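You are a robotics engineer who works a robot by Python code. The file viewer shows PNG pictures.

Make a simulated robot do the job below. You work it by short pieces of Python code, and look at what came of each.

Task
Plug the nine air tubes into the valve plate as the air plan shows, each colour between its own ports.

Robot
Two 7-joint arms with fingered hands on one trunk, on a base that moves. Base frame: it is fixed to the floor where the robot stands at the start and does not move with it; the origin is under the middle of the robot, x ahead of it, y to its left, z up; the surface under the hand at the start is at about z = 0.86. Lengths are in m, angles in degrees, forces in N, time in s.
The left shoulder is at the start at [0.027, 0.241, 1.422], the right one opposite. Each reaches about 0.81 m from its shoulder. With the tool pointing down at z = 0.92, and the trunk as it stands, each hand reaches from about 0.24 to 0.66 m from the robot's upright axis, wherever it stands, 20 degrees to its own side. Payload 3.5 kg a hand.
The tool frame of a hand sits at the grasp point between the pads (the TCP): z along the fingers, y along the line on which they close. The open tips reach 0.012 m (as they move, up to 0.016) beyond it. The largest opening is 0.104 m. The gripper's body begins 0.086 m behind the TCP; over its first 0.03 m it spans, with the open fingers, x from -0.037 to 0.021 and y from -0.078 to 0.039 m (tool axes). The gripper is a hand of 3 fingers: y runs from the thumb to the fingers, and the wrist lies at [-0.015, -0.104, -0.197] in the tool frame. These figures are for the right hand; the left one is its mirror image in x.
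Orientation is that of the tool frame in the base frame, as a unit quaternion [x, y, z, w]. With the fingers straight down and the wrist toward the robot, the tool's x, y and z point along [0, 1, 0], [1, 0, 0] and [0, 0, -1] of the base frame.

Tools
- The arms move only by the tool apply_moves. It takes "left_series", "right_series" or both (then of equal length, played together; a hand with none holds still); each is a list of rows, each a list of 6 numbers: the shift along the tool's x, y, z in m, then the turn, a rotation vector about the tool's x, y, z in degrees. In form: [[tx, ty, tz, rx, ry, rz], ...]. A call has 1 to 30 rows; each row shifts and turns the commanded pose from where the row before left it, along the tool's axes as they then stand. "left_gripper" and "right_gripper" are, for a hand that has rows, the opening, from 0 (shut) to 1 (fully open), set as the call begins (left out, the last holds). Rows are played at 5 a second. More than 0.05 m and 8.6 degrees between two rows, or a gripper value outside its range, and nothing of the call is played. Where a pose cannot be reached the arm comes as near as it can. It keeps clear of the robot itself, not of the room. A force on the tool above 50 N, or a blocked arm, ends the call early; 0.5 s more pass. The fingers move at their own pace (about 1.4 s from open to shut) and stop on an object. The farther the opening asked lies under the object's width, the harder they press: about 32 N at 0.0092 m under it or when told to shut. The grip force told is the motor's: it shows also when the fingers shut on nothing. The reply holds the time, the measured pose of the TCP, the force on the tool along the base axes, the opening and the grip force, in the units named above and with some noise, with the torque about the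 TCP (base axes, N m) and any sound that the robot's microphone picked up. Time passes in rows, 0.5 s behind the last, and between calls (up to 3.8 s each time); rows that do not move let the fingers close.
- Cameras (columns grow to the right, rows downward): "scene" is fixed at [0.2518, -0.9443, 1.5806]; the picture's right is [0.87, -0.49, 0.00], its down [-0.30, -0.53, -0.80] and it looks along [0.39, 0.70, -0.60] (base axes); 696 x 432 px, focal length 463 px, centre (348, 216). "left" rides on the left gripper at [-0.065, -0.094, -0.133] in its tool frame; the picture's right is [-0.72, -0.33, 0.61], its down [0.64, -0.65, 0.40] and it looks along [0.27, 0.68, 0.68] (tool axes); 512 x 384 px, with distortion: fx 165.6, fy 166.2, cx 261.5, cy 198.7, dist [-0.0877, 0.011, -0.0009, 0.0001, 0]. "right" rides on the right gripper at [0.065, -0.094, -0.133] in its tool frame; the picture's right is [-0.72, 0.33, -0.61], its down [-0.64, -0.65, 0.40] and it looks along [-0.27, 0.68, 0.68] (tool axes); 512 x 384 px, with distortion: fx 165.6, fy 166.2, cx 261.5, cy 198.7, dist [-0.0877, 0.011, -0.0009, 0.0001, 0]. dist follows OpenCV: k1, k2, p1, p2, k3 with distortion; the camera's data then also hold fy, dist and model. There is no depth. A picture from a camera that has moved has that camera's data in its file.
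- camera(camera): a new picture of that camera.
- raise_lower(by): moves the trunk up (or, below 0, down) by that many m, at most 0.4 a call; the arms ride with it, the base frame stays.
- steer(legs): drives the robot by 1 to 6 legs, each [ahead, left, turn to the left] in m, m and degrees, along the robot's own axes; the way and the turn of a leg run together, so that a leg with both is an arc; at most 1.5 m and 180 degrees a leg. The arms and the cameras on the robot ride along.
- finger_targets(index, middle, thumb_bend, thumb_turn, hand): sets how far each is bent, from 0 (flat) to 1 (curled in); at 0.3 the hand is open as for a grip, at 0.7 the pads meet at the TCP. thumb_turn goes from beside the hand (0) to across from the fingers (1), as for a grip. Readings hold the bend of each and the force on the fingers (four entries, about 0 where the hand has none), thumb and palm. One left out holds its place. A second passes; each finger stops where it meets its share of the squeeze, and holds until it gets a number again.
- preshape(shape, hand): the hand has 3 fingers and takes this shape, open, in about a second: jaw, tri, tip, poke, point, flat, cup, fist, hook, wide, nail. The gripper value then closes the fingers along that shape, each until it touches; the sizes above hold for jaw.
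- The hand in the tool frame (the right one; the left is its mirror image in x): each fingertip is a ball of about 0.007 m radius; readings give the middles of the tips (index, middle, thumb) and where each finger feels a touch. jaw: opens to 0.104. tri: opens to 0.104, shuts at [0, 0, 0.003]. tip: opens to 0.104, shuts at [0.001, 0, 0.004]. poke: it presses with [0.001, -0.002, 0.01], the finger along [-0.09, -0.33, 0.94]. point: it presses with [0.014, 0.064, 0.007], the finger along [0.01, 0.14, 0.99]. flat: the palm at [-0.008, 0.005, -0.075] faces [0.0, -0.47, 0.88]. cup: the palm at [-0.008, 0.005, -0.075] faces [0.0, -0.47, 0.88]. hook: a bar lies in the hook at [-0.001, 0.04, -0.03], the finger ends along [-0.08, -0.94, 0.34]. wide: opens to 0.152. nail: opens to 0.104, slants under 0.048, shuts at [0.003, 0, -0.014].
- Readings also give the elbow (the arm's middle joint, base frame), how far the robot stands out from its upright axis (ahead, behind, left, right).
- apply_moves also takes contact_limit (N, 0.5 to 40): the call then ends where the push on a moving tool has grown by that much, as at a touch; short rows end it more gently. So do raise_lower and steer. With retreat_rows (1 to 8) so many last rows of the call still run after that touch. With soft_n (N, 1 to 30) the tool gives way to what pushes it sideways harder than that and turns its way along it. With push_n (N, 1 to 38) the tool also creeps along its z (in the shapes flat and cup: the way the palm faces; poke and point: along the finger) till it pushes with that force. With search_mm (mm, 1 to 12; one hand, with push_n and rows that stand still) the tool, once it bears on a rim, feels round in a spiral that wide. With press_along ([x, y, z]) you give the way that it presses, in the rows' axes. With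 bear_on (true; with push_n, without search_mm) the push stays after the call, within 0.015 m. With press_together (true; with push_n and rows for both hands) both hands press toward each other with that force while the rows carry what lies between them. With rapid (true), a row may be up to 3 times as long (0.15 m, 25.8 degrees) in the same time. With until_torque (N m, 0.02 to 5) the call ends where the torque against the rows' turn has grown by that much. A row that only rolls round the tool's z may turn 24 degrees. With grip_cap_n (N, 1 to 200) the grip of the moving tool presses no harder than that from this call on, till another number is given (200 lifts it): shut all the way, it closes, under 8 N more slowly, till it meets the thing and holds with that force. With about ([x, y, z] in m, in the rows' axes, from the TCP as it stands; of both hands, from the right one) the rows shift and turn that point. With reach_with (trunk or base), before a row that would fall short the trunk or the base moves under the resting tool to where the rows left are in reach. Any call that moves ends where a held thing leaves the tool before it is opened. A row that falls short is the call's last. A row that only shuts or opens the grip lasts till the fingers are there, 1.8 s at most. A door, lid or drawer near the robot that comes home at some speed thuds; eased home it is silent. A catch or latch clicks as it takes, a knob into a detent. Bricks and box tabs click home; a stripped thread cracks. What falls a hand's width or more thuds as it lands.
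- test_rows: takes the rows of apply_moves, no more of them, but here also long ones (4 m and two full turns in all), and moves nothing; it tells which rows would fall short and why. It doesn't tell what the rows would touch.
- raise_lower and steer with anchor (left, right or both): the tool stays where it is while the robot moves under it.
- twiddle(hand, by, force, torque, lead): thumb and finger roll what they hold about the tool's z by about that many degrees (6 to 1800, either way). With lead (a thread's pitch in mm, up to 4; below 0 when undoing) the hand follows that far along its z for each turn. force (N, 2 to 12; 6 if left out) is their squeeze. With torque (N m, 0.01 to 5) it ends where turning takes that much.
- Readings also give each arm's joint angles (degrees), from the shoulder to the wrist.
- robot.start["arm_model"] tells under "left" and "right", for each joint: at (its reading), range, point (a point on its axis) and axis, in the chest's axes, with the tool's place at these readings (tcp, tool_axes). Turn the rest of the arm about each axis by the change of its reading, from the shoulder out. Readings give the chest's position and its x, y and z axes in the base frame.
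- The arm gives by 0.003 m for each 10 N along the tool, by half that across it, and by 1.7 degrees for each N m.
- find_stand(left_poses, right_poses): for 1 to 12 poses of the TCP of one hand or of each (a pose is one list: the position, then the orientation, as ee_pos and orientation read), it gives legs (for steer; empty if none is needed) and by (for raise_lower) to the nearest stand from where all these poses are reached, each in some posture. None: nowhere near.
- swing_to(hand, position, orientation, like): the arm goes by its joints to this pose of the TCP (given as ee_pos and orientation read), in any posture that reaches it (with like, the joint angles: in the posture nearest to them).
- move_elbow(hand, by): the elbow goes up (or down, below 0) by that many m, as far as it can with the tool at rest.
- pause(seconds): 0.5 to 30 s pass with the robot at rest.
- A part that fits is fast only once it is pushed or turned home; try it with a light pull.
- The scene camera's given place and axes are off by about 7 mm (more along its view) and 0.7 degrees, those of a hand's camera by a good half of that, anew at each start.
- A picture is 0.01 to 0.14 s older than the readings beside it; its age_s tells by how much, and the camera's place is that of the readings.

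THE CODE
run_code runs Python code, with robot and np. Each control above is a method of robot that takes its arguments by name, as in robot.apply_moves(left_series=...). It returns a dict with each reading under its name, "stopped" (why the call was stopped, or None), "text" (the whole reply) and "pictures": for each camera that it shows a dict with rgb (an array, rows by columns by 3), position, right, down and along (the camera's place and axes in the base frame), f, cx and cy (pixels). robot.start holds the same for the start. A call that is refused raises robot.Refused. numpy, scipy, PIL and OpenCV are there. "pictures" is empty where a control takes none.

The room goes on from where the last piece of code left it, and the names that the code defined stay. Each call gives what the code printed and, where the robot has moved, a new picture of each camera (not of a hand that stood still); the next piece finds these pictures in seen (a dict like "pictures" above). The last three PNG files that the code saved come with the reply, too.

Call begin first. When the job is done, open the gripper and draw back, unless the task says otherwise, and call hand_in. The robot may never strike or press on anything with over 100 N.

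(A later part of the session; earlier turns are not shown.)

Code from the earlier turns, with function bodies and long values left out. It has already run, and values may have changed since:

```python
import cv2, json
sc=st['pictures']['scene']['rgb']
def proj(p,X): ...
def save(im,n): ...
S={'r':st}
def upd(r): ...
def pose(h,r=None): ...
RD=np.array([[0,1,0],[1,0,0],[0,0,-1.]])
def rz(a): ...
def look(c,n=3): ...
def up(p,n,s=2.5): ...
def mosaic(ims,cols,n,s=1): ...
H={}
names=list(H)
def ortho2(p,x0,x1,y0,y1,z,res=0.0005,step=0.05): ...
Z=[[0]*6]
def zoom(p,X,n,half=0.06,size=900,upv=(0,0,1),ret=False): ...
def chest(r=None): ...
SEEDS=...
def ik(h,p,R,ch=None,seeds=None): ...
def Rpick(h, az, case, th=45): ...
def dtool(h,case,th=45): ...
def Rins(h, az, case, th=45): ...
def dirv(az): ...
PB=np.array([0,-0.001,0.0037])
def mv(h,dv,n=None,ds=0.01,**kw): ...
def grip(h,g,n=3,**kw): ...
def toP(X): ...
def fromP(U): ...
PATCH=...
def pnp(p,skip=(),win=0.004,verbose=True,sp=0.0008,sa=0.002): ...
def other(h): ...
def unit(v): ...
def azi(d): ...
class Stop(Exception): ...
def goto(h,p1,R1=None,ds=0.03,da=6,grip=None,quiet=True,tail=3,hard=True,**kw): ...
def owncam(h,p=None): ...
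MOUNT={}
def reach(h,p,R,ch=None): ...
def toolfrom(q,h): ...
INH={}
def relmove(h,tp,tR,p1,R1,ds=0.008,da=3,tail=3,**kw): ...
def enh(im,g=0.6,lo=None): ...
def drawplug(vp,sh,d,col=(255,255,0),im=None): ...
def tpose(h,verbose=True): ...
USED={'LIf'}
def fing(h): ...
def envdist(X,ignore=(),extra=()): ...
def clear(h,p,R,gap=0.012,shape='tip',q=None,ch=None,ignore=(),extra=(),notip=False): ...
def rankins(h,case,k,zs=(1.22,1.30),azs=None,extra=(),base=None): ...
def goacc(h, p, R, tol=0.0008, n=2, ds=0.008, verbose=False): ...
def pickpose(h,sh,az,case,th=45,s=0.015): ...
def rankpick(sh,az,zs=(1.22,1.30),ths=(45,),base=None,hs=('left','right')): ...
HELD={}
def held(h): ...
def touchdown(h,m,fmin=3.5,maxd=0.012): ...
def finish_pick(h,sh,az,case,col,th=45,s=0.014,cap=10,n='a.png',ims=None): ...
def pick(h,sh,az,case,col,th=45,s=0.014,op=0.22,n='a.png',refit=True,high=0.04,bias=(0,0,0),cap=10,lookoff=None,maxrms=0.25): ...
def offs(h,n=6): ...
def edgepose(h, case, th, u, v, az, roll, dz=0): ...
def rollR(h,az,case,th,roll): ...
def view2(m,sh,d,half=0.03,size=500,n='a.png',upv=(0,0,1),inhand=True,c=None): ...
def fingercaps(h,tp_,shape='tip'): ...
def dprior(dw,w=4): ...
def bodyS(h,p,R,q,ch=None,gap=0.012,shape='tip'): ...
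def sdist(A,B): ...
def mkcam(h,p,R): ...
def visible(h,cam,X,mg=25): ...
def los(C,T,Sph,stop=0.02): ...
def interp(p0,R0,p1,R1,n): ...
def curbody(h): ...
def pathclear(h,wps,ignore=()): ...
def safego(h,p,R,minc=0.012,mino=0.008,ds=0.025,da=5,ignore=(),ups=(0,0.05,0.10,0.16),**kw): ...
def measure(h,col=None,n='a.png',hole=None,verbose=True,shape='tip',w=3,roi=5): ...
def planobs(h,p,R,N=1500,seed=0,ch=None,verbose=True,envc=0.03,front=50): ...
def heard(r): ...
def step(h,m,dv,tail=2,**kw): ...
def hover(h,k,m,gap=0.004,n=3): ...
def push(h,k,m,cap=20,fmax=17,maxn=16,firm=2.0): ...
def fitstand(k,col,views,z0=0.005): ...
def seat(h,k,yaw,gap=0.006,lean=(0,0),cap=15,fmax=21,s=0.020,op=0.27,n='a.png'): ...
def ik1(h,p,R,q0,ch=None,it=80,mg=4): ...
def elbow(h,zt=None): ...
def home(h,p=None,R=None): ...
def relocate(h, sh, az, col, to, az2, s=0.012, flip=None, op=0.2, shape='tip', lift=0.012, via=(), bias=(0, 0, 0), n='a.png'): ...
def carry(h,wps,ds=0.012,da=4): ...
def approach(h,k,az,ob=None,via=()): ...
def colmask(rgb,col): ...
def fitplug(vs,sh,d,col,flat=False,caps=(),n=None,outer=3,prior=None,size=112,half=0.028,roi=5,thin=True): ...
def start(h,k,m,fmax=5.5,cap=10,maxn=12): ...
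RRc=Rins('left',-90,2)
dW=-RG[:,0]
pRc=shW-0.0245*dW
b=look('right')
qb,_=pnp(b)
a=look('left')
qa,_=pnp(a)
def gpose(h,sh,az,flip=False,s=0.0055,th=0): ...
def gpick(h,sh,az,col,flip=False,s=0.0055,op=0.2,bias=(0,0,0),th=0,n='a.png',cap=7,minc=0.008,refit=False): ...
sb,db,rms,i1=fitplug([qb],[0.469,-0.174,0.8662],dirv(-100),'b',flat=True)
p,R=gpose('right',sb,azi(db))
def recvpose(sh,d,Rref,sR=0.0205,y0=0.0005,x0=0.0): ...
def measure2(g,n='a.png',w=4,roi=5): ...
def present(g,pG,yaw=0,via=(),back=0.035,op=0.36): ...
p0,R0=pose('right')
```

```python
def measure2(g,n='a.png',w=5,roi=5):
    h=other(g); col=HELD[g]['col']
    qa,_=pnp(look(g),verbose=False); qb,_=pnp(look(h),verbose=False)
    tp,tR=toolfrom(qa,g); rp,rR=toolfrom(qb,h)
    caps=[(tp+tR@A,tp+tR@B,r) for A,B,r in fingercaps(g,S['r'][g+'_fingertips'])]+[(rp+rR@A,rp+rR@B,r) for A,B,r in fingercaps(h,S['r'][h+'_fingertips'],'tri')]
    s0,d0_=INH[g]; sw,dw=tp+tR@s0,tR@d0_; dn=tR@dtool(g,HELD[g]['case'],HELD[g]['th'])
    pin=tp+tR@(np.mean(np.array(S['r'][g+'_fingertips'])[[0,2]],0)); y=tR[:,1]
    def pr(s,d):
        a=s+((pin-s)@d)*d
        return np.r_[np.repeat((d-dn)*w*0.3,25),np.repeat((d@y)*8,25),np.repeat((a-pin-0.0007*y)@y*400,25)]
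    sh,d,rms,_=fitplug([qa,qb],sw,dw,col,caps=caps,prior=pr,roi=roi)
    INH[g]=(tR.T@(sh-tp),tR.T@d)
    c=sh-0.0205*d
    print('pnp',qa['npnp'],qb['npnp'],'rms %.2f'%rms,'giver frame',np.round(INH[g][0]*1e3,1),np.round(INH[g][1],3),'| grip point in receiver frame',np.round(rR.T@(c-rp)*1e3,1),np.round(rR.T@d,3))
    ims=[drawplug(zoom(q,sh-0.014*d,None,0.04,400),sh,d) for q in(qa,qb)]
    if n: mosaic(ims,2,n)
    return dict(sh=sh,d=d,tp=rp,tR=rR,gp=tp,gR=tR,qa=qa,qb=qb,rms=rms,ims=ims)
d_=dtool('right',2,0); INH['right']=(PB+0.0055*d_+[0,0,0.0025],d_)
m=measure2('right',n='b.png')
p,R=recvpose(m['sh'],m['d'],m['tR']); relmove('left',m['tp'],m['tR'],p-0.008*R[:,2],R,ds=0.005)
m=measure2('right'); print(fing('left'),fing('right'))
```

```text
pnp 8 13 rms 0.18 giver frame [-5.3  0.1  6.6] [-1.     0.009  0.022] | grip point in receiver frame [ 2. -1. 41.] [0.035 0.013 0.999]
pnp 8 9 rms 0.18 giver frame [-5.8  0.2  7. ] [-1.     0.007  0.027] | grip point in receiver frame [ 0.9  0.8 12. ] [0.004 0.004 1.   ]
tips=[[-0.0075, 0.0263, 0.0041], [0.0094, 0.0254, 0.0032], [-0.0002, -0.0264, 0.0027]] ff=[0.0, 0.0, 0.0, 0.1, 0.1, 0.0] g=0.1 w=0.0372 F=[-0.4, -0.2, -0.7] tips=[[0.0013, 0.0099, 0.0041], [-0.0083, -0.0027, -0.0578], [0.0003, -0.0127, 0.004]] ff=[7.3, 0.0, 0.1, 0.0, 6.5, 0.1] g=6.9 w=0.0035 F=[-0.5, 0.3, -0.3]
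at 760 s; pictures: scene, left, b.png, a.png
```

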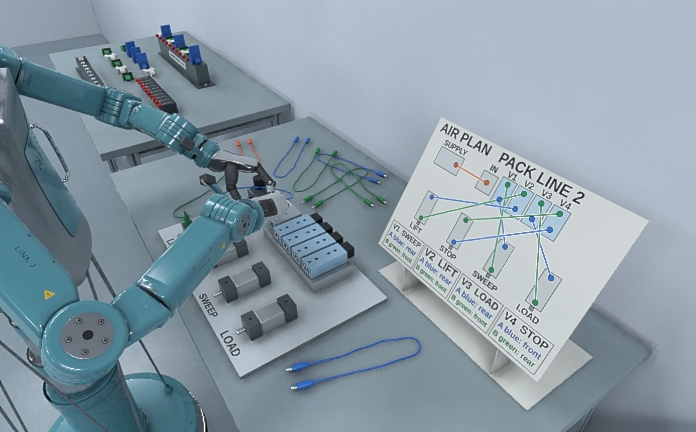

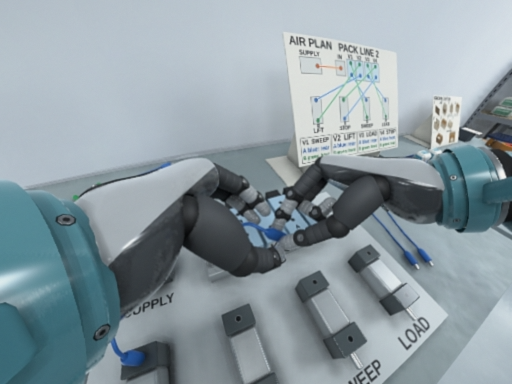

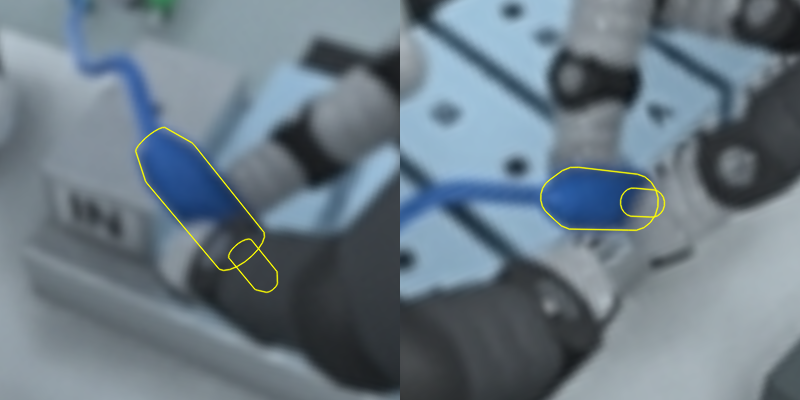

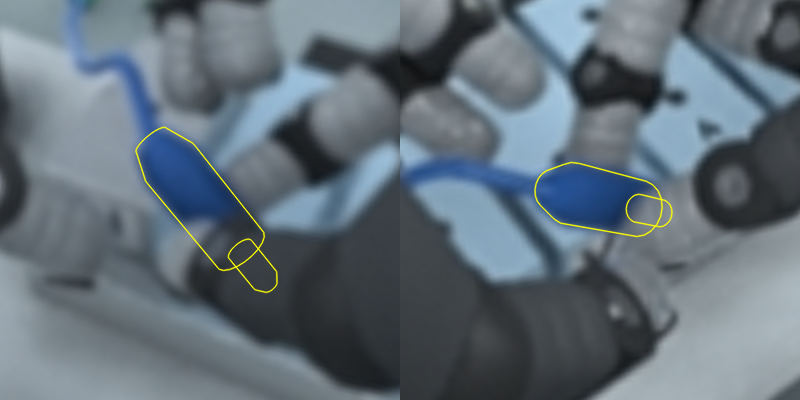

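```python
def take(g,m,n='a.png',cap=10):
    h=other(g)
    for i in range(3):
        p,R=recvpose(m['sh'],m['d'],m['tR']); e=m['tR'].T@(p-m['tp'])
        if i>0 and abs(e[0])<0.0009 and abs(e[1])<0.0012 and abs(e[2])<0.0013: break
        if e[2]>0.016: p=p-0.008*R[:,2]
        relmove(h,m['tp'],m['tR'],p,R,ds=0.005)
        m=measure2(g,n=None)
    ims=m['ims']; mosaic(ims,2,n)
    if m['rms']>0.3 or not held(g): raise Stop('check handover')
    r=grip(h,0.0,9,grip_cap_n=4); print('recv',fing(h)); print('giver',S['r'][g+'_finger forces'])
    ff=S['r'][h+'_finger forces']
    if min(ff[0],ff[1],ff[4])<0.6:
        r=grip(h,0.0,4,grip_cap_n=6); ff=S['r'][h+'_finger forces']; print('recv',fing(h))
    qa=owncam(h); ims=ims+[zoom(qa,[0,0,0.008],None,0.035,400,upv=(0,0,-1))['rgb']]; mosaic(ims,4,n)
    if min(ff[0],ff[1],ff[4])<0.6: raise Stop('receiver grip uneven')
    return m,ims
def give(g,m,ims,n='a.png',cap=12):
    h=other(g)
    grip(g,0.22,4,grip_cap_n=200)
    grip(h,0.0,2,grip_cap_n=cap)
    upd(robot.apply_moves(**{g+'_series':[[0,0,-0.01,0,0,0]]*5}))
    print('recv',fing(h))
    INH[h]=(np.array([0,0.0005,0.0243]),np.array([0,0,1.])); HELD[h]=dict(case=0,th=90,col=HELD[g]['col']); HELD.pop(g)
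    qa=owncam(h); ims=ims+[drawplug(zoom(qa,[0,0,0.008],None,0.035,400,upv=(0,0,-1)),*INH[h])]; mosaic(ims,4,n)
m,ims=take('right',m)
give('right',m,ims)
```

```text
pnp 6 9 rms 0.19 giver frame [-5.5  0.3  6.9] [-1.     0.008  0.026] | grip point in receiver frame [-0.5  0.5  2.9] [-0.005  0.002  1.   ]
recv tips=[[-0.0092, 0.0218, 0.0038], [0.008, 0.0048, 0.0024], [0.0012, -0.0098, 0.0028]] ff=[0.0, 0.3, 0.1, 0.1, 3.8, 0.1] g=4.0 w=0.0105 F=[-2.2, 2.7, 0.6]
giver [11.3, 0.0, 0.0, 0.0, 8.7, 0.1]
recv tips=[[-0.0086, 0.0194, 0.0036], [0.0094, 0.0037, 0.002], [0.001, -0.0078, 0.002]] ff=[0.0, 0.6, 0.0, 0.0, 4.7, 0.0] g=6.0 w=0.0089 F=[-1.8, 2.9, 0.6]
Traceback (most recent call last):
  File "code97", line 27, in <module>
    m,ims=take('right',m)
          ~~~~^^^^^^^^^^^
  File "code97", line 17, in take
    if min(ff[0],ff[1],ff[4])<0.6: raise Stop('receiver grip uneven')
                                   ^^^^^^^^^^^^^^^^^^^^^^^^^^^^^^^^^^
Stop: receiver grip uneven
at 766 s; pictures: scene, left, a.png
```

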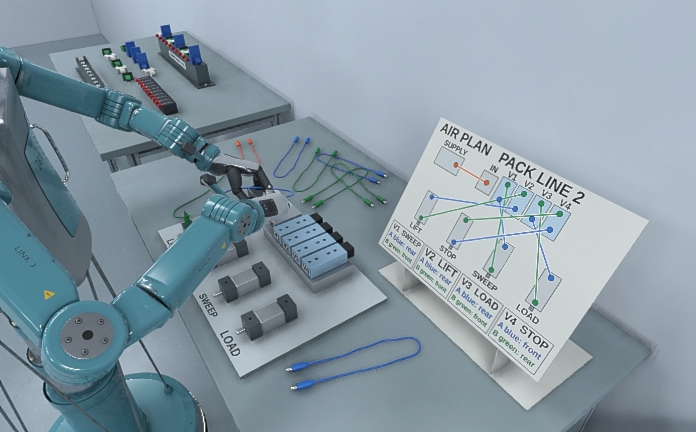

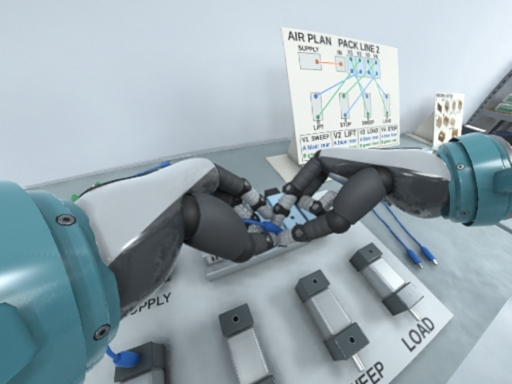

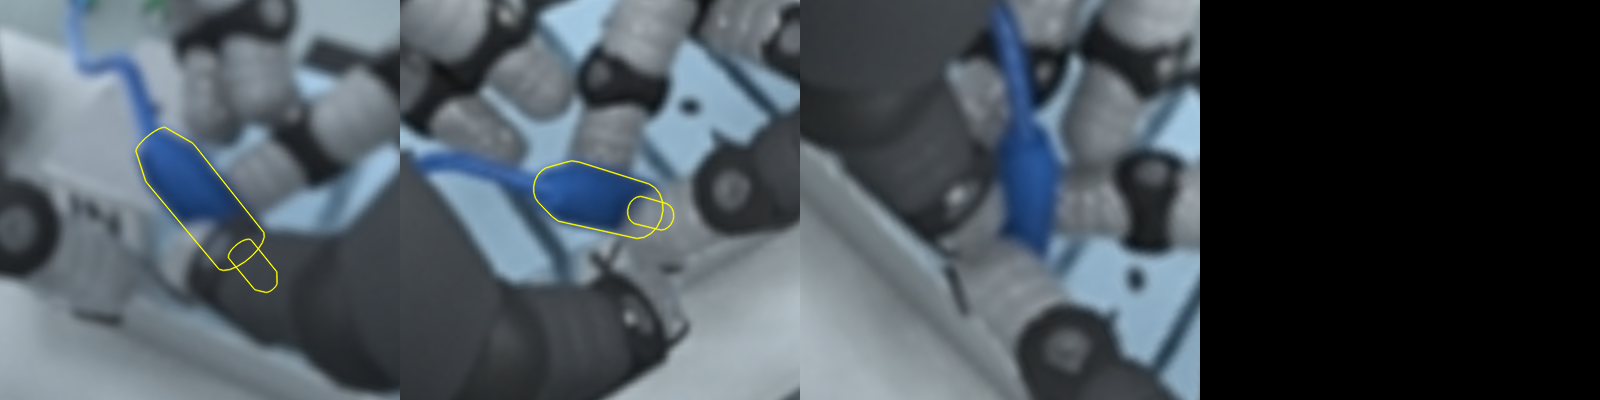

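```python
grip('left',0.25,4,grip_cap_n=200); print(fing('right'))
SR=0.0228
def recvpose(sh,d,Rref,sR=None,y0=0.0005,x0=0.0):
    sR=sR or SR
    z=unit(d); y=unit(Rref[:,1]-(Rref[:,1]@z)*z); R=np.stack([np.cross(y,z),y,z],1)
    return sh-(sR+0.0038)*z-y0*y-x0*R[:,0],R
m=measure2('right',n='b.png')
m,ims=take('right',m)
```

```text
tips=[[0.0005, 0.01, 0.004], [-0.008, -0.003, -0.0589], [0.0004, -0.0124, 0.0038]] ff=[8.5, 0.0, 0.0, 0.0, 7.2, 0.0] g=7.0 w=0.0048 F=[-1.3, -0.1, 0.8]
pnp 8 9 rms 0.17 giver frame [-4.9  0.1  7.3] [-1.    -0.002  0.028] | grip point in receiver frame [-0.3 -0.1  3. ] [-0.002 -0.008  1.   ]
pnp 7 8 rms 0.13 giver frame [-5.7  0.   7.4] [-1.    -0.005  0.027] | grip point in receiver frame [0.3 0.8 6.2] [ 0.005 -0.008  1.   ]
recv tips=[[-0.0086, 0.0152, 0.0034], [0.0086, 0.0047, 0.003], [-0.0005, -0.0085, 0.0038]] ff=[0.0, 1.2, 0.0, 0.1, 3.7, 0.1] g=3.9 w=0.0067 F=[-2.9, 2.0, 0.6]
giver [9.4, 0.0, 0.1, 0.0, 6.8, 0.0]
recv tips=[[-0.0085, 0.0144, 0.003], [0.0083, 0.0049, 0.0028], [-0.0005, -0.0085, 0.0038]] ff=[2.0, 2.1, 0.1, 0.1, 5.8, 0.0] g=5.6 w=0.0057 F=[-3.6, 1.2, -0.2]
at 773 s; pictures: scene, b.png, a.png
```

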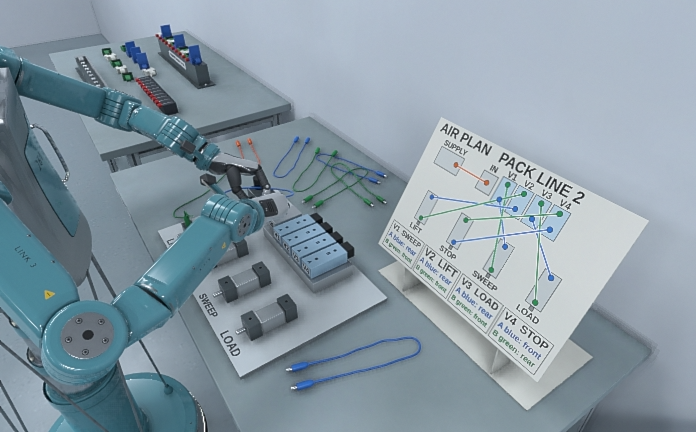

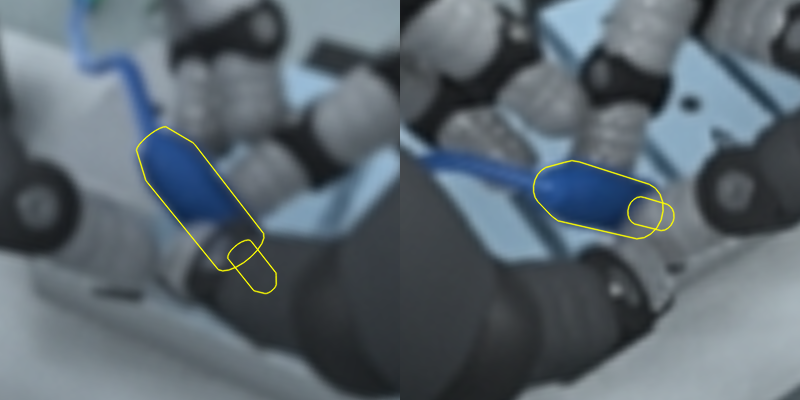

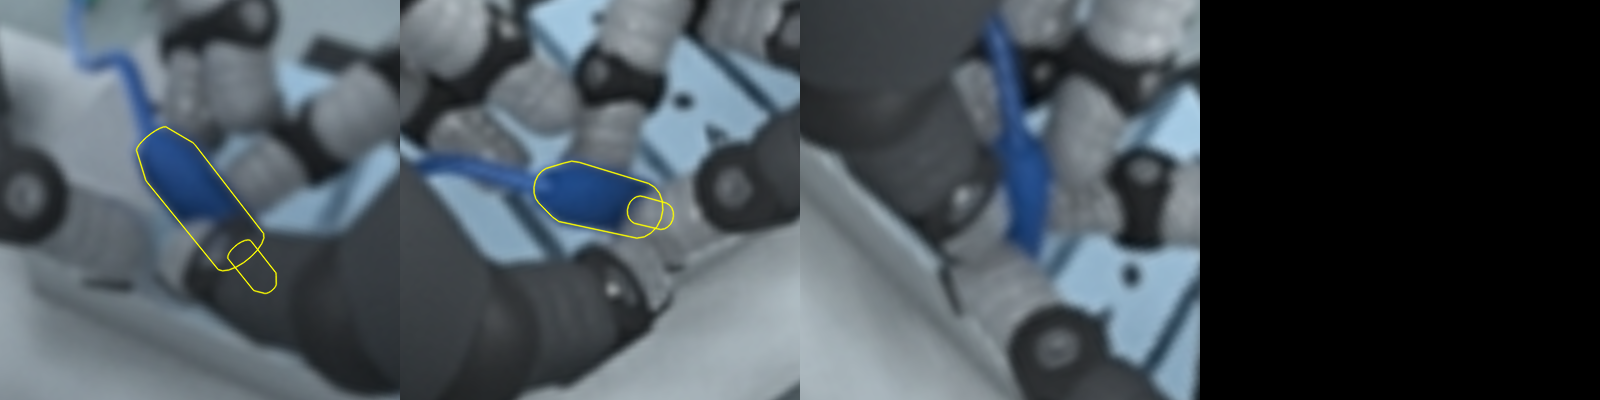

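```python
for i in range(3):
    r=upd(robot.apply_moves(left_series=Z)); print(r['left_touch'],r['left_finger forces'],r['right_touch'],r['right_finger forces'],r['right_force'])
print(r['left_fingertips'],r['left_bend'])
qa,_=pnp(look('right',6)); qb,_=pnp(look('left',6)); rp,rR=toolfrom(qb,'left'); gp,gR=toolfrom(qa,'right')
ims=[]
for q in(qa,qb):
    vp=zoom(q,rp+0.008*rR[:,2],None,0.03,600); im=enh(vp['rgb'],0.8)
    for X,c in[(rp+rR@np.array(t),(255,0,0)) for t in r['left_fingertips']]+[(gp+gR@np.array(r['right_fingertips'][i]),(0,255,0)) for i in(0,2)]:
        uv=proj(vp,X)[0]; cv2.circle(im,(int(uv[0]),int(uv[1])),int(0.007*vp['f']/np.linalg.norm(X-vp['position'])),c,1,cv2.LINE_AA)
    ims.append(im)
mosaic(ims,2,'a.png')
print([np.round(rR.T@(gp+gR@np.array(r['right_fingertips'][i])-rp)*1e3,1) for i in(0,2)])
```

```text
[[-0.0081, 0.0107, 0.0045], [0.0034, 0.0031, 0.0034], [-0.0026, -0.0054, 0.0051]] [2.2, 2.1, 0.0, 0.0, 5.7, 0.1] [[0.0026, 0.0061, 0.0053], None, [0.0007, -0.0072, 0.0046]] [9.5, 0.1, 0.0, 0.1, 7.3, 0.1] [3.6, -2.0, -0.9]
[[-0.0076, 0.0096, 0.0062], [0.0026, 0.0027, 0.0033], [-0.0016, -0.005, 0.0048]] [2.1, 2.1, 0.0, 0.0, 5.7, 0.1] [[0.0016, 0.0061, 0.0042], None, [0.0008, -0.0073, 0.0052]] [9.5, 0.0, 0.0, 0.0, 7.3, 0.0] [2.5, -2.1, -0.9]
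[[-0.0087, 0.0098, 0.0046], [0.0037, 0.0036, 0.0029], [-0.0025, -0.0052, 0.0054]] [2.3, 2.1, 0.1, 0.1, 5.6, 0.1] [[0.0016, 0.0056, 0.0049], None, [0.0012, -0.0066, 0.0061]] [9.4, 0.0, 0.0, 0.0, 7.3, 0.0] [3.5, -1.7, -0.6]
[[-0.0085, 0.0144, 0.003], [0.009, 0.0026, 0.0026], [-0.0005, -0.0085, 0.0038]] [0.65, 0.71, 0.69, 1.0]
pnp right 8/9 res 0.23 tcp shift mm [ 0.23  0.12 -0.54] rot [0.02 0.04 0.03]
pnp left 8/9 res 0.11 tcp shift mm [-0.37  0.57  0.67] rot [ 0.09 -0.01 -0.05]
[array([-3.5, 11.8, 20.2]), array([ -4.9, -10.2,  19.7])]
at 774 s; pictures: scene, a.png
```

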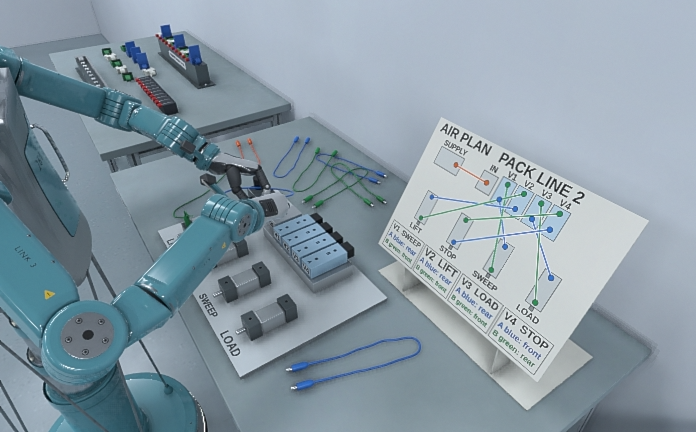

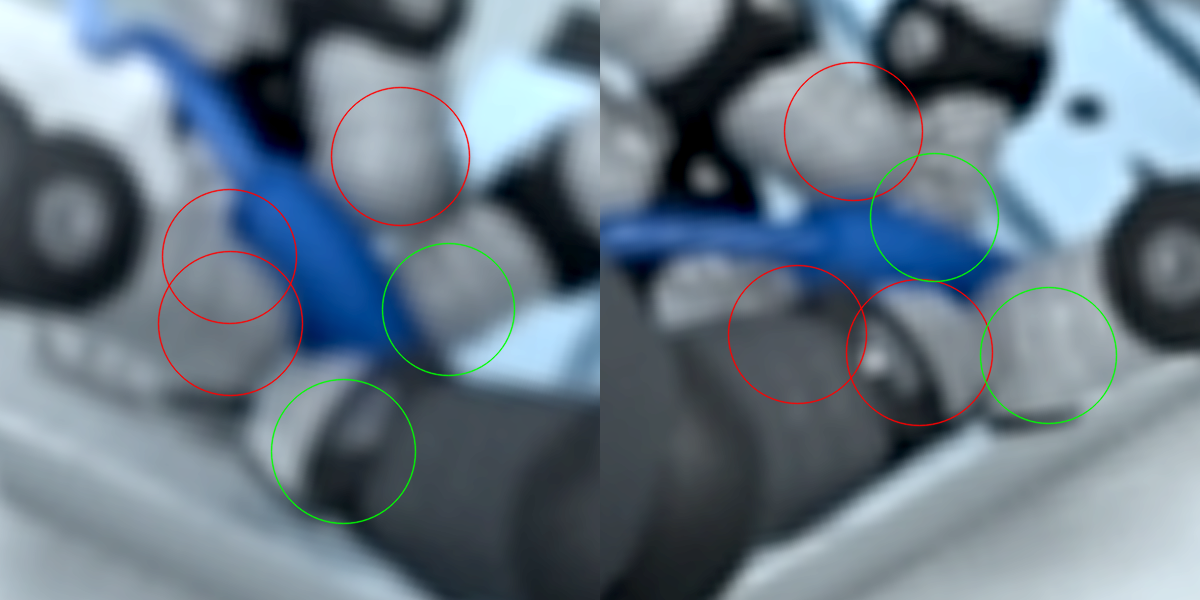

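```python
grip('left',0.2,4,grip_cap_n=200)
upd(robot.apply_moves(left_series=[[-0.0015,0.001,-0.0004,0,0,0]]*2+Z*2))
m=measure2('right',n='b.png')
r=grip('left',0.0,9,grip_cap_n=5); print(fing('left'),r['left_touch'],r['right_finger forces'])
r=grip('left',0.0,3,grip_cap_n=7); print(fing('left'),r['left_touch'],r['right_finger forces'])
```

```text
pnp 6 10 rms 0.13 giver frame [-5.8 -0.5  7.8] [-1.    -0.     0.023] | grip point in receiver frame [ 2.8 -2.4  6.6] [-0.002 -0.003  1.   ]
tips=[[-0.0093, 0.0032, 0.0042], [0.0079, 0.0074, 0.0043], [-0.0003, -0.015, 0.0031]] ff=[2.3, 2.4, 0.1, 0.0, 3.3, 0.0] g=2.8 w=0.006 F=[0.0, -0.4, -0.2] [[-0.0046, 0.002, 0.0054], [0.0047, 0.0026, 0.0037], [0.0009, -0.01, 0.0024]] [7.2, 0.0, 0.1, 0.0, 6.9, 0.0]
tips=[[-0.0093, 0.0032, 0.0042], [0.009, 0.0068, 0.004], [-0.0003, -0.015, 0.0031]] ff=[2.2, 1.9, 0.0, 0.0, 3.9, 0.0] g=5.1 w=0.0045 F=[-0.2, 0.7, 1.3] [[-0.0035, 0.0014, 0.0051], [0.0045, 0.0032, 0.0044], [0.001, -0.01, 0.0023]] [7.2, 0.0, 0.1, 0.0, 7.0, 0.0]
at 781 s; pictures: scene, b.png
```

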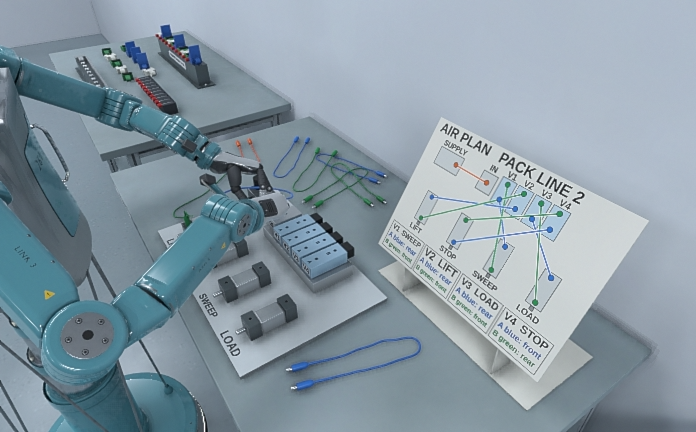

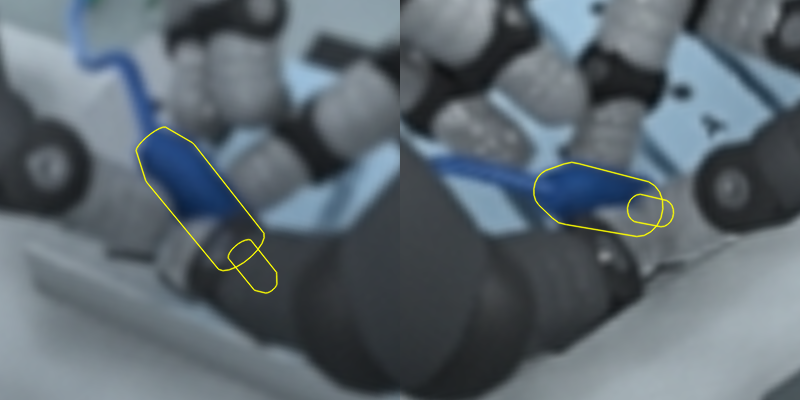

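```python
give('right',m,[])
for i in range(2):
    r=upd(robot.pause(seconds=2)); print(fing('left'),r['left_touch'])
```

```text
recv tips=[[-0.0089, 0.0024, 0.0041], [0.0086, 0.0066, 0.0039], [0.0005, -0.0142, 0.0019]] ff=[3.5, 6.3, 0.1, 0.0, 7.7, 0.0] g=8.8 w=0.0028 F=[-0.9, 0.9, 0.0]
tips=[[-0.0089, 0.0024, 0.0041], [0.0088, 0.0055, 0.0044], [0.0004, -0.0131, 0.0027]] ff=[3.5, 5.7, 0.1, 0.1, 8.0, 0.0] g=8.8 w=0.0023 F=[-0.1, 0.2, -0.4] [[-0.0034, 0.0004, 0.0043], [0.0043, 0.003, 0.0046], [0.0008, -0.0086, 0.0035]]
tips=[[-0.0089, 0.0024, 0.0041], [0.0088, 0.0055, 0.0044], [0.0004, -0.0131, 0.0027]] ff=[3.4, 5.8, 0.1, 0.1, 7.9, 0.0] g=7.7 w=0.0023 F=[0.6, 0.5, 0.4] [[-0.0032, 0.0013, 0.0039], [0.0046, 0.0029, 0.004], [0.001, -0.0084, 0.0034]]
at 789 s; pictures: scene, right, a.png
```

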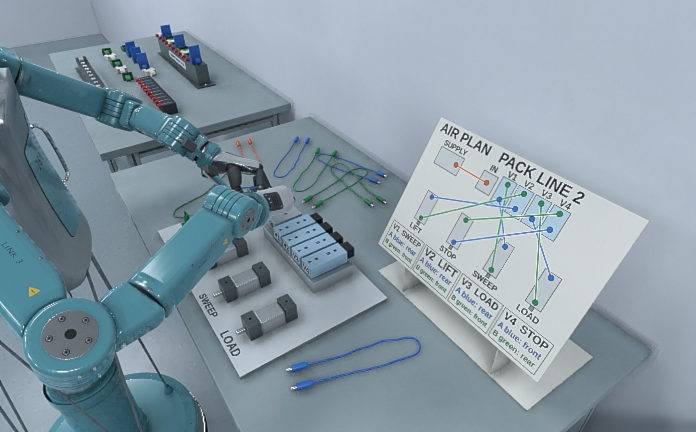

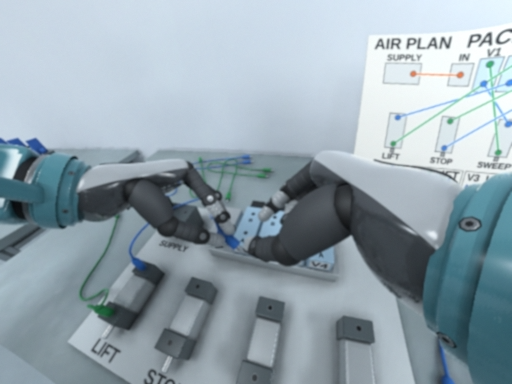

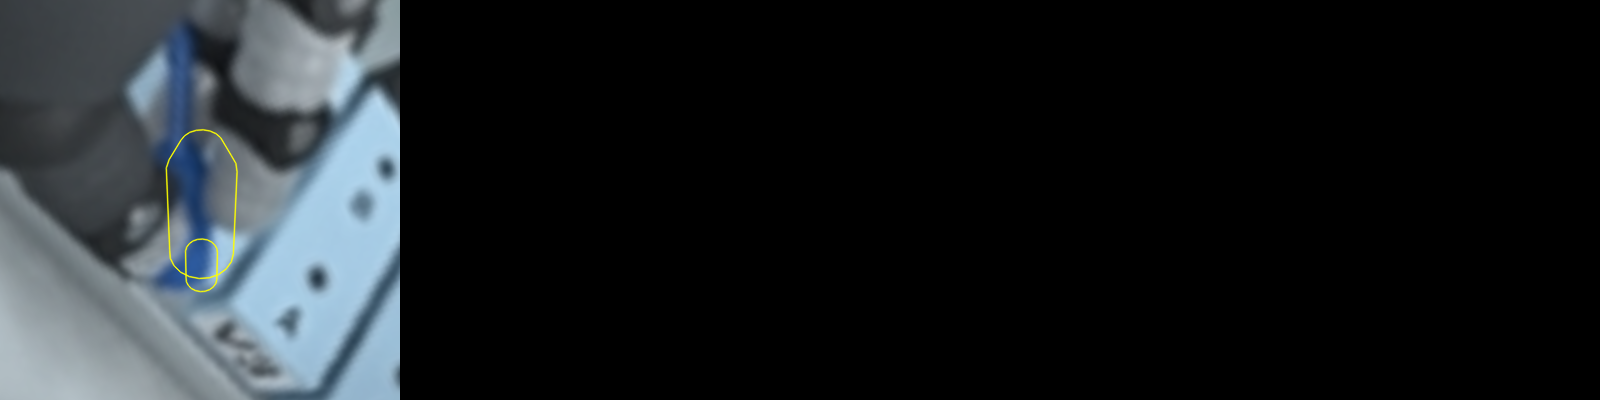

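```python
import inspect
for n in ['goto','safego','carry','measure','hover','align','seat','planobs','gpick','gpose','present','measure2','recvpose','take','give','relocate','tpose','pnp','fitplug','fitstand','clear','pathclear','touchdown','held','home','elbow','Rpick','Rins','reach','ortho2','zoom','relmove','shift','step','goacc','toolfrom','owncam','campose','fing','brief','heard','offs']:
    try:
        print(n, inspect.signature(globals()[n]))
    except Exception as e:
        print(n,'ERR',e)
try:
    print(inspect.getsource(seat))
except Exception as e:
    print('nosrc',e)
r=S['r']
print(r['text'])
```

```text
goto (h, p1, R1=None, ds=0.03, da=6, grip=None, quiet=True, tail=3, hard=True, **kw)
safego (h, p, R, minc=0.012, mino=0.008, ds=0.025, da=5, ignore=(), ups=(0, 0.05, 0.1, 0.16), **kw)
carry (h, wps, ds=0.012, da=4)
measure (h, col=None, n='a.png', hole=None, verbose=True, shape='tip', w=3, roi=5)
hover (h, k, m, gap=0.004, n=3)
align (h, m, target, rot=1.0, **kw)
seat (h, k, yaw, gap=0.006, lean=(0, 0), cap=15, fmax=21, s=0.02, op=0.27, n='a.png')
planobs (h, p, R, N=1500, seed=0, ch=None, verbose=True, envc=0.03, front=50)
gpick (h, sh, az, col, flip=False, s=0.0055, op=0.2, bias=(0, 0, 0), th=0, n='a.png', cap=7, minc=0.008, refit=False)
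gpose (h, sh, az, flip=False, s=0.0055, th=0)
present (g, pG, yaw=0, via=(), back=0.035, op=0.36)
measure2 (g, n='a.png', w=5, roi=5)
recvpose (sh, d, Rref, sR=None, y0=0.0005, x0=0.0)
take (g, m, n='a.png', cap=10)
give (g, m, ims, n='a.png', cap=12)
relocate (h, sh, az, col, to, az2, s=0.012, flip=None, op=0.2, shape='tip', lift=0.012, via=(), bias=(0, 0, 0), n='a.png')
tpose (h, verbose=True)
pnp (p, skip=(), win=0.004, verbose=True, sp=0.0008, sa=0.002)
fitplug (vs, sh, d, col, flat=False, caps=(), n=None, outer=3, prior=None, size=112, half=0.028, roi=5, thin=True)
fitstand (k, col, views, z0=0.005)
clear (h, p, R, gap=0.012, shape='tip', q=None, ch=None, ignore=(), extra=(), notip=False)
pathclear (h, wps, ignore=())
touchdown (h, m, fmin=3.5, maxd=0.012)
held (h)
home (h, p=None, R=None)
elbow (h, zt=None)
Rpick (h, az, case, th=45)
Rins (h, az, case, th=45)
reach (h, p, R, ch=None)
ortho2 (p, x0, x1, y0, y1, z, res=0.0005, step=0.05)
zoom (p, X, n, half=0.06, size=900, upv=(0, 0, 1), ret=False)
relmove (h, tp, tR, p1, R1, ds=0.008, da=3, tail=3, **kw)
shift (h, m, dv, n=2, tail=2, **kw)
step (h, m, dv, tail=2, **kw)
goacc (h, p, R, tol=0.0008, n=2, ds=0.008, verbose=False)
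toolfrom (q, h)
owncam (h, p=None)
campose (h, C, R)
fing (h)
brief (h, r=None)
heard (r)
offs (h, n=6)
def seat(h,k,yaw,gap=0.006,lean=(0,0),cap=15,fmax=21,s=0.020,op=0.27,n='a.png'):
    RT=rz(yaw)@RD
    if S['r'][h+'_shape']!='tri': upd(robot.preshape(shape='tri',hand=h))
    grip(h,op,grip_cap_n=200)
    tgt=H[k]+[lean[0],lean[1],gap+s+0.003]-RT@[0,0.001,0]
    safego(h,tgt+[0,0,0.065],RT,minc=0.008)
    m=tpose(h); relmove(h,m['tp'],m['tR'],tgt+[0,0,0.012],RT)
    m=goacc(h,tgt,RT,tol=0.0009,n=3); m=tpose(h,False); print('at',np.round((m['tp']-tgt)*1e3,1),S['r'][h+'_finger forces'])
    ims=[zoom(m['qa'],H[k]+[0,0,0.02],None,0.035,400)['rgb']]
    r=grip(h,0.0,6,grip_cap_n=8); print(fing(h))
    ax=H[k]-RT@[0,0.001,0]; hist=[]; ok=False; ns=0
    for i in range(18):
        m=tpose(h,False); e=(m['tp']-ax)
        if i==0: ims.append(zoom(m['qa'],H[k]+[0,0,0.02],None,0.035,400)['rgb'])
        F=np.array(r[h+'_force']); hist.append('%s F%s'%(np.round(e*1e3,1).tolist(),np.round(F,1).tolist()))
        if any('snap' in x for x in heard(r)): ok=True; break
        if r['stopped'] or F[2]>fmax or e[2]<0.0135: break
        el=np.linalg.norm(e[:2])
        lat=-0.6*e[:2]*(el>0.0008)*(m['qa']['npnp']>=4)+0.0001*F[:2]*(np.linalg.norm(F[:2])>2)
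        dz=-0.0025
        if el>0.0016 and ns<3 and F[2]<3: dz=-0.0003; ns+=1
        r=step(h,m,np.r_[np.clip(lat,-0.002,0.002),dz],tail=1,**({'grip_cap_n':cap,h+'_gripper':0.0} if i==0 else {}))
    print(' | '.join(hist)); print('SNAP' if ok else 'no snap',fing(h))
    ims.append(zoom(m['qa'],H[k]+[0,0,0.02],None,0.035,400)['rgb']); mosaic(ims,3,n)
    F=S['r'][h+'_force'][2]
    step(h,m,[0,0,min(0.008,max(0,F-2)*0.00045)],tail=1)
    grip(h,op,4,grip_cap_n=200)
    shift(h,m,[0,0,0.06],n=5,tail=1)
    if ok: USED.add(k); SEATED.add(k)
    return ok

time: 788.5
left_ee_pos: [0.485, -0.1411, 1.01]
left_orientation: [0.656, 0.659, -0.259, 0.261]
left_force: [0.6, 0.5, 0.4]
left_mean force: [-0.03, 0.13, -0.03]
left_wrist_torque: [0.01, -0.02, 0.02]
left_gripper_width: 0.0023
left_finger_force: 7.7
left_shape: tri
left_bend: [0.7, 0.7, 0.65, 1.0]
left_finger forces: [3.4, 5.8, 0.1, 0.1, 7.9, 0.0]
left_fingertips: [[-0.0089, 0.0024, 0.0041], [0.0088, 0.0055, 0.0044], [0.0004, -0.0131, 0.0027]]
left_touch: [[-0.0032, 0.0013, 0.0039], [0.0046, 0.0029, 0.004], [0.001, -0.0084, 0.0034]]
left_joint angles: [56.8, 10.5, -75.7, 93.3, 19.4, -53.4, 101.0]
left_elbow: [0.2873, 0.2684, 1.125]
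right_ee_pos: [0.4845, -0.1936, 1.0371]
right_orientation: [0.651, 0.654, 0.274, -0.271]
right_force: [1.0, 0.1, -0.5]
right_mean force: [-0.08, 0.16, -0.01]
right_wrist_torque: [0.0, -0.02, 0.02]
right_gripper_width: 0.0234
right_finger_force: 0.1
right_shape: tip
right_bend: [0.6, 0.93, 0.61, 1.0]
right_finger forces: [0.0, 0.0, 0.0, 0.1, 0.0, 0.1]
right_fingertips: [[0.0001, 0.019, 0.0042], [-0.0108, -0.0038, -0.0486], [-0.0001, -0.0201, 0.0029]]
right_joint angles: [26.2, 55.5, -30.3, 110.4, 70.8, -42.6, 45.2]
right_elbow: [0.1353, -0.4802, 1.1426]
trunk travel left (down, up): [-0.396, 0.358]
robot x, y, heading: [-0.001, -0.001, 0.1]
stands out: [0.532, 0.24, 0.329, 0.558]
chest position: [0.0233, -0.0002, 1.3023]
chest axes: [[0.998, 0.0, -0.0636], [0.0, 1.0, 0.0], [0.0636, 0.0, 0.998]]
at 789 s; pictures: none, as the robot has not moved
```

```python
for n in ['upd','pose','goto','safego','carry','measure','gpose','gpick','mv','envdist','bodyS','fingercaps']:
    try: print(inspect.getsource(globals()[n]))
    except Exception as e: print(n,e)
sc=look('scene',2); save(up(sc['rgb'],2),'a.png')
```

```text
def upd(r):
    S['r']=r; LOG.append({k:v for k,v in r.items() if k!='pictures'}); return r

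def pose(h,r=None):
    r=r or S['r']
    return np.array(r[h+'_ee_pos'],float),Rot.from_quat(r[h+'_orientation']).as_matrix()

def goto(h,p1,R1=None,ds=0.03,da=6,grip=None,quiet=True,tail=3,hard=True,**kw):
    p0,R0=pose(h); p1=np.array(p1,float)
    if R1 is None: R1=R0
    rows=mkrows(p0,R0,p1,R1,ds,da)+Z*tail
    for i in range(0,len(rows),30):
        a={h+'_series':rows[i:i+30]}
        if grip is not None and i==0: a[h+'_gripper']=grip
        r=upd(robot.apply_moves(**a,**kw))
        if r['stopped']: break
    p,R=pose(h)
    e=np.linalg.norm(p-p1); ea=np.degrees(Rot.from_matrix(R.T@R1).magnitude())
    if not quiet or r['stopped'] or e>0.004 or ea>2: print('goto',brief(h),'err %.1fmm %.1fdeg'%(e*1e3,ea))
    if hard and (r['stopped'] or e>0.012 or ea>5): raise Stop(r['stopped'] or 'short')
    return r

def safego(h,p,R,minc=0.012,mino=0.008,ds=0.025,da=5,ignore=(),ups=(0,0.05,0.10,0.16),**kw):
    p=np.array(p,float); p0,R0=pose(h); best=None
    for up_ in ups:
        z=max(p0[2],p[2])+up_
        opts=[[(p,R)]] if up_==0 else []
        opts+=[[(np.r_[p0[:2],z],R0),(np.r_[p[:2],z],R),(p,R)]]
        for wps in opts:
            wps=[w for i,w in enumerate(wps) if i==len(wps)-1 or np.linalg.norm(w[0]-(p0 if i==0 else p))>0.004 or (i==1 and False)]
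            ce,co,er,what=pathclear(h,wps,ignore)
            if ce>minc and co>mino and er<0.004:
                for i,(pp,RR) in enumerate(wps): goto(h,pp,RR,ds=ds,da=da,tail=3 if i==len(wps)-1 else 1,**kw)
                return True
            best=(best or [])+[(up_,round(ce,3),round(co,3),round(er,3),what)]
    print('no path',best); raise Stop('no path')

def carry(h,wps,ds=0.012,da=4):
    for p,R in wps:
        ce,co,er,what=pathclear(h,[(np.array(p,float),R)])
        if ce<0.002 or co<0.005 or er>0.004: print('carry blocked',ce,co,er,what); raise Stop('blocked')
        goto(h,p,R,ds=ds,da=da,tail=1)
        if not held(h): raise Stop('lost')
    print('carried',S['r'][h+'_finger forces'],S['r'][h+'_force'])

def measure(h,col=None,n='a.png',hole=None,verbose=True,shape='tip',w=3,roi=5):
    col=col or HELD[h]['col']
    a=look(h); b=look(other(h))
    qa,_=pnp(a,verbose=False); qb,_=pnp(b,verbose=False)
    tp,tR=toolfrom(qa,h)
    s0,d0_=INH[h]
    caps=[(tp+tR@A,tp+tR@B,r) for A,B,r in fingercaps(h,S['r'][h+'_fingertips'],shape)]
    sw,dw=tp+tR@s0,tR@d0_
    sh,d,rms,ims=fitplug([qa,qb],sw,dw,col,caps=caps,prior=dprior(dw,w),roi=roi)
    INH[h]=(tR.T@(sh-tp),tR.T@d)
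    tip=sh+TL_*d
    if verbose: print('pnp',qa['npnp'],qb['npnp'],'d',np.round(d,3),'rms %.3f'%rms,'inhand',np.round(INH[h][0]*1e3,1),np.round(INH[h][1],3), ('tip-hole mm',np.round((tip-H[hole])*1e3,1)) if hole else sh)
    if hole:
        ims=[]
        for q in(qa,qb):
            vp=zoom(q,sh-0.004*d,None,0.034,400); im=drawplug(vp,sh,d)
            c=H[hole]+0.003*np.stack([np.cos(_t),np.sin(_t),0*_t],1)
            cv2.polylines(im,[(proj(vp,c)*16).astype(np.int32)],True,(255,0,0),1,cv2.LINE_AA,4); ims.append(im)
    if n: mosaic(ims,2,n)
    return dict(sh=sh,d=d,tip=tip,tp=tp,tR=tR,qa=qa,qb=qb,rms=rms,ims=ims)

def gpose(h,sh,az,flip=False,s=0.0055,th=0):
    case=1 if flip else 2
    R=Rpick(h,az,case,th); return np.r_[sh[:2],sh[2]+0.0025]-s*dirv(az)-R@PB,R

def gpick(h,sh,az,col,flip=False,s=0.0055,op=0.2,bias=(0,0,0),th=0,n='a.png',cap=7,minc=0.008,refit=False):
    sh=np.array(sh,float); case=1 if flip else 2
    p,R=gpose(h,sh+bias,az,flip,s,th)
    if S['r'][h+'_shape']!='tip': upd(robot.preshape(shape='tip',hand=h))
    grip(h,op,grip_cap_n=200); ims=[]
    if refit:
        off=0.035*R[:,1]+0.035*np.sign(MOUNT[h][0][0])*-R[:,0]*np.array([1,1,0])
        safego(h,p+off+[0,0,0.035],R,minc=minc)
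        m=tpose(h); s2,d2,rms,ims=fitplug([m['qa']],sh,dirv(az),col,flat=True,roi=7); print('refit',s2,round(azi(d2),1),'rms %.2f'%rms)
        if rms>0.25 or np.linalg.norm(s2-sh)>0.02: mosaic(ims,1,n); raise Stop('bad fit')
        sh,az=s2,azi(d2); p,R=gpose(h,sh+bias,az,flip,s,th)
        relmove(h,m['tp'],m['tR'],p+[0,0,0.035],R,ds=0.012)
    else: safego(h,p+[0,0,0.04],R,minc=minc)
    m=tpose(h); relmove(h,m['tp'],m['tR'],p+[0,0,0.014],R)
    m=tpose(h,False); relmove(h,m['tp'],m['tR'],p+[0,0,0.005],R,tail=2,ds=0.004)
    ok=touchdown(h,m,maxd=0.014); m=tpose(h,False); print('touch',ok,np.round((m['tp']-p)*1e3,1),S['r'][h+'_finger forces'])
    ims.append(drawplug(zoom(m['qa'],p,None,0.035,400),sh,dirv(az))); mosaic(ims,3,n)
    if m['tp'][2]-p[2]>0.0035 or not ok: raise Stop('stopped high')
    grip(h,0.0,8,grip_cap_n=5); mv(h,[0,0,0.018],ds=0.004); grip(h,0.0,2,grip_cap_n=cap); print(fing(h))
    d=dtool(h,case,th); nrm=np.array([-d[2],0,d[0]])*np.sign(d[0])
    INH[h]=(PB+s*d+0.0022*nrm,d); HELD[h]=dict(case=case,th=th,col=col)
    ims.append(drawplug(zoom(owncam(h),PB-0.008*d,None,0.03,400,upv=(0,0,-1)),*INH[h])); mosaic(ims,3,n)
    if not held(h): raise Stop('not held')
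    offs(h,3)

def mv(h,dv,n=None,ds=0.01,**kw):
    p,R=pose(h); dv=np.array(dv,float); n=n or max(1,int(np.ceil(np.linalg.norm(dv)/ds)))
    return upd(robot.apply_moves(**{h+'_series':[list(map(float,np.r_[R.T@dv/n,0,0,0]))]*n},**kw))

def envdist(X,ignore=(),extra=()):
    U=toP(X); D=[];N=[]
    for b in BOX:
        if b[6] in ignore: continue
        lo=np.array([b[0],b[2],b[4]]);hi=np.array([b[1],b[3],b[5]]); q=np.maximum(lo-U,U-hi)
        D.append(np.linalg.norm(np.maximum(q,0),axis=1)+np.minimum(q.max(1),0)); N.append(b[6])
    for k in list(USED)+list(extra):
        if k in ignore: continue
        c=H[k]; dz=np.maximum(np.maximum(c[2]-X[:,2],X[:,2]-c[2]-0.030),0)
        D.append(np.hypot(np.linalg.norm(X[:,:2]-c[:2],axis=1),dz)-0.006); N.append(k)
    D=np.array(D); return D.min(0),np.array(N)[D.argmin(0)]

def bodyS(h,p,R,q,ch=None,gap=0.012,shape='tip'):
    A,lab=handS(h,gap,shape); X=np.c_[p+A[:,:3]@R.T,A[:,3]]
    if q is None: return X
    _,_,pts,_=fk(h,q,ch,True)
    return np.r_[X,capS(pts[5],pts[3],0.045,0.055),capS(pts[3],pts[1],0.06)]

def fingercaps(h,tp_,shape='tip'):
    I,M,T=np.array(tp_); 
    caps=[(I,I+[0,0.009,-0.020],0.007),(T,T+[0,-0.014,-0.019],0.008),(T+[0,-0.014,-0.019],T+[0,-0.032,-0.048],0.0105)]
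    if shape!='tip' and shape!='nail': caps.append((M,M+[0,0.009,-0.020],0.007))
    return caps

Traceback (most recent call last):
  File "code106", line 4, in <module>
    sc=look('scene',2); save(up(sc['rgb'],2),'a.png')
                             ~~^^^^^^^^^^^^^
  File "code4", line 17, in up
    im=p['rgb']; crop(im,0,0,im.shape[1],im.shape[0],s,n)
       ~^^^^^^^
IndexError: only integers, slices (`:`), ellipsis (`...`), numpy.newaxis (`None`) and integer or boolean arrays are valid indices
at 789 s; pictures: none, as the robot has not moved
```

```python
def planobs2(h,p,R,N=1500,seed=0,ch=None,verbose=True,envc=0.035,avr=(-180,180),elr=(20,45),Dr=(0.12,0.26)):
    o=other(h); rng=np.random.default_rng(seed); ch=ch or chest()
    T=p+R@np.array([0,0,0.022])
    b=ik(h,p,R,ch,seeds=[S['r'][h+'_joint angles'],SEEDS[0],SEEDS[2]])
    if b is None: return None
    q=b[0]
    B=np.r_[bodyS(h,p,R,q,ch,0.03,'tri'),bodyS(h,p+[0,0,0.05],R,None,gap=0.03,shape='tri'),bodyS(h,p-[0,0,0.02],R,None,gap=0.03,shape='tri')]
    vo=T-(p+R@MOUNT[h][0]); azo=azi(vo); sg=1 if o=='right' else -1
    feats=np.array([H[k] for k in names if k not in USED]+[fromP(c) for c,_ in PATCH]); cands=[]
    for i in range(N):
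        av=rng.uniform(*avr); el=rng.uniform(*elr); D=rng.uniform(*Dr)
        sa=abs(np.sin(np.radians(av-azo)))
        if sa<0.6: continue
        C=T-D*np.array([np.cos(np.radians(el))*np.cos(np.radians(av)),np.cos(np.radians(el))*np.sin(np.radians(av)),-np.sin(np.radians(el))])
        seg=C+(T-[0,0,0.012]-C)*np.linspace(0,0.88,25)[:,None]
        if envdist(seg)[0].min()<0.004: continue
        for j in range(3):
            Ro=Rpick(o,av-sg*rng.uniform(25,150),2,rng.uniform(0,50)); po=C-Ro@MOUNT[o][0]
            cam=mkcam(o,po,Ro)
            if not visible(o,cam,[T+[0,0,0.04],T-[0,0,0.035]]).all(): continue
            A=bodyS(o,po,Ro,None)
            if (envdist(A[:,:3])[0]-A[:,3]).min()<envc or sdist(A,B)<0.025: continue
            nf=int((visible(o,cam,feats,20)&((cam['position'][2]-feats[:,2])/np.linalg.norm(cam['position']-feats,axis=1)>0.3)).sum())
            cands.append((D/sa/np.cos(np.radians(el))*(1+3/(nf+1)),po,Ro,av,el,D,nf))
    cands.sort(key=lambda c:c[0])
    for c in cands[:90]:
        b=ik(o,c[1],c[2],ch,seeds=[S['r'][o+'_joint angles'],SEEDS[1]])
        if b is None or b[1]<14 or b[0][5]>0: continue
        A=bodyS(o,c[1],c[2],b[0],ch)
        if (envdist(A[:,:3])[0]-A[:,3]).min()<0.028 or sdist(A,B)<0.02: continue
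        if verbose: print('obs score %.3f av %.0f (own %.0f) el %.0f D %.3f nf %d margin %.0f'%(c[0],c[3],azo,c[4],c[5],c[6],b[1]),c[1],np.round(c[2][:,2],2),len(cands))
        return c[1],c[2],c[0]
    if verbose: print('no observer',len(cands))
    return None
import time
h='left';k='V2A'
for yaw in (0,-25,-50,-70,-90):
    R=rz(yaw)@RD; p=H[k]+[0,0,0.045]
    t0=time.time(); print(yaw,reach(h,p,R),clear(h,p-[0,0,0.02],R,0.03,'tri')); ob=planobs2(h,p,R,avr=(-30,150)); print(time.time()-t0)
up(look('scene',2),2,'a.png')
```

```text
0 None (14.4, 'tip', 'valves')
0.349581241607666
-25 None (14.4, 'tip', 'valves')
0.30902600288391113
-50 4 (14.4, 'tip', 'valves')
obs score 0.255 av 60 (own -16) el 21 D 0.198 nf 17 margin 57 [ 0.6231 -0.3101  0.979 ] [ 0.68 -0.32 -0.66] 153
6.567431926727295
-70 None (14.4, 'tip', 'valves')
0.3442220687866211
-90 None (14.4, 'tip', 'valves')
0.27973413467407227
Traceback (most recent call last):
  File "code107", line 40, in <module>
    up(look('scene',2),2,'a.png')
    ~~^^^^^^^^^^^^^^^^^^^^^^^^^^^
  File "code4", line 17, in up
    im=p['rgb']; crop(im,0,0,im.shape[1],im.shape[0],s,n)
                 ~~~~^^^^^^^^^^^^^^^^^^^^^^^^^^^^^^^^^^^^
  File "code1", line 10, in crop
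    im=Image.fromarray(img[y0:y1,x0:x1]).resize((int((x1-x0)*s),int((y1-y0)*s)),Image.LANCZOS)
                                                 ~~~^^^^^^^^^^^
ValueError: invalid literal for int() with base 10: 'a.pnga.pnga.pnga.pnga.pnga.pnga.pnga.pnga.pnga.pnga.pnga.pnga.pnga.pnga.pnga.pnga.pnga.pnga.pnga.pnga.pnga.pnga.pnga.pnga.pnga.pnga.pnga.pnga.pnga.pnga.pnga.pnga.pnga.pnga.pnga.pnga.pnga.pnga.pnga.pn
at 789 s; pictures: none, as the robot has not moved
```

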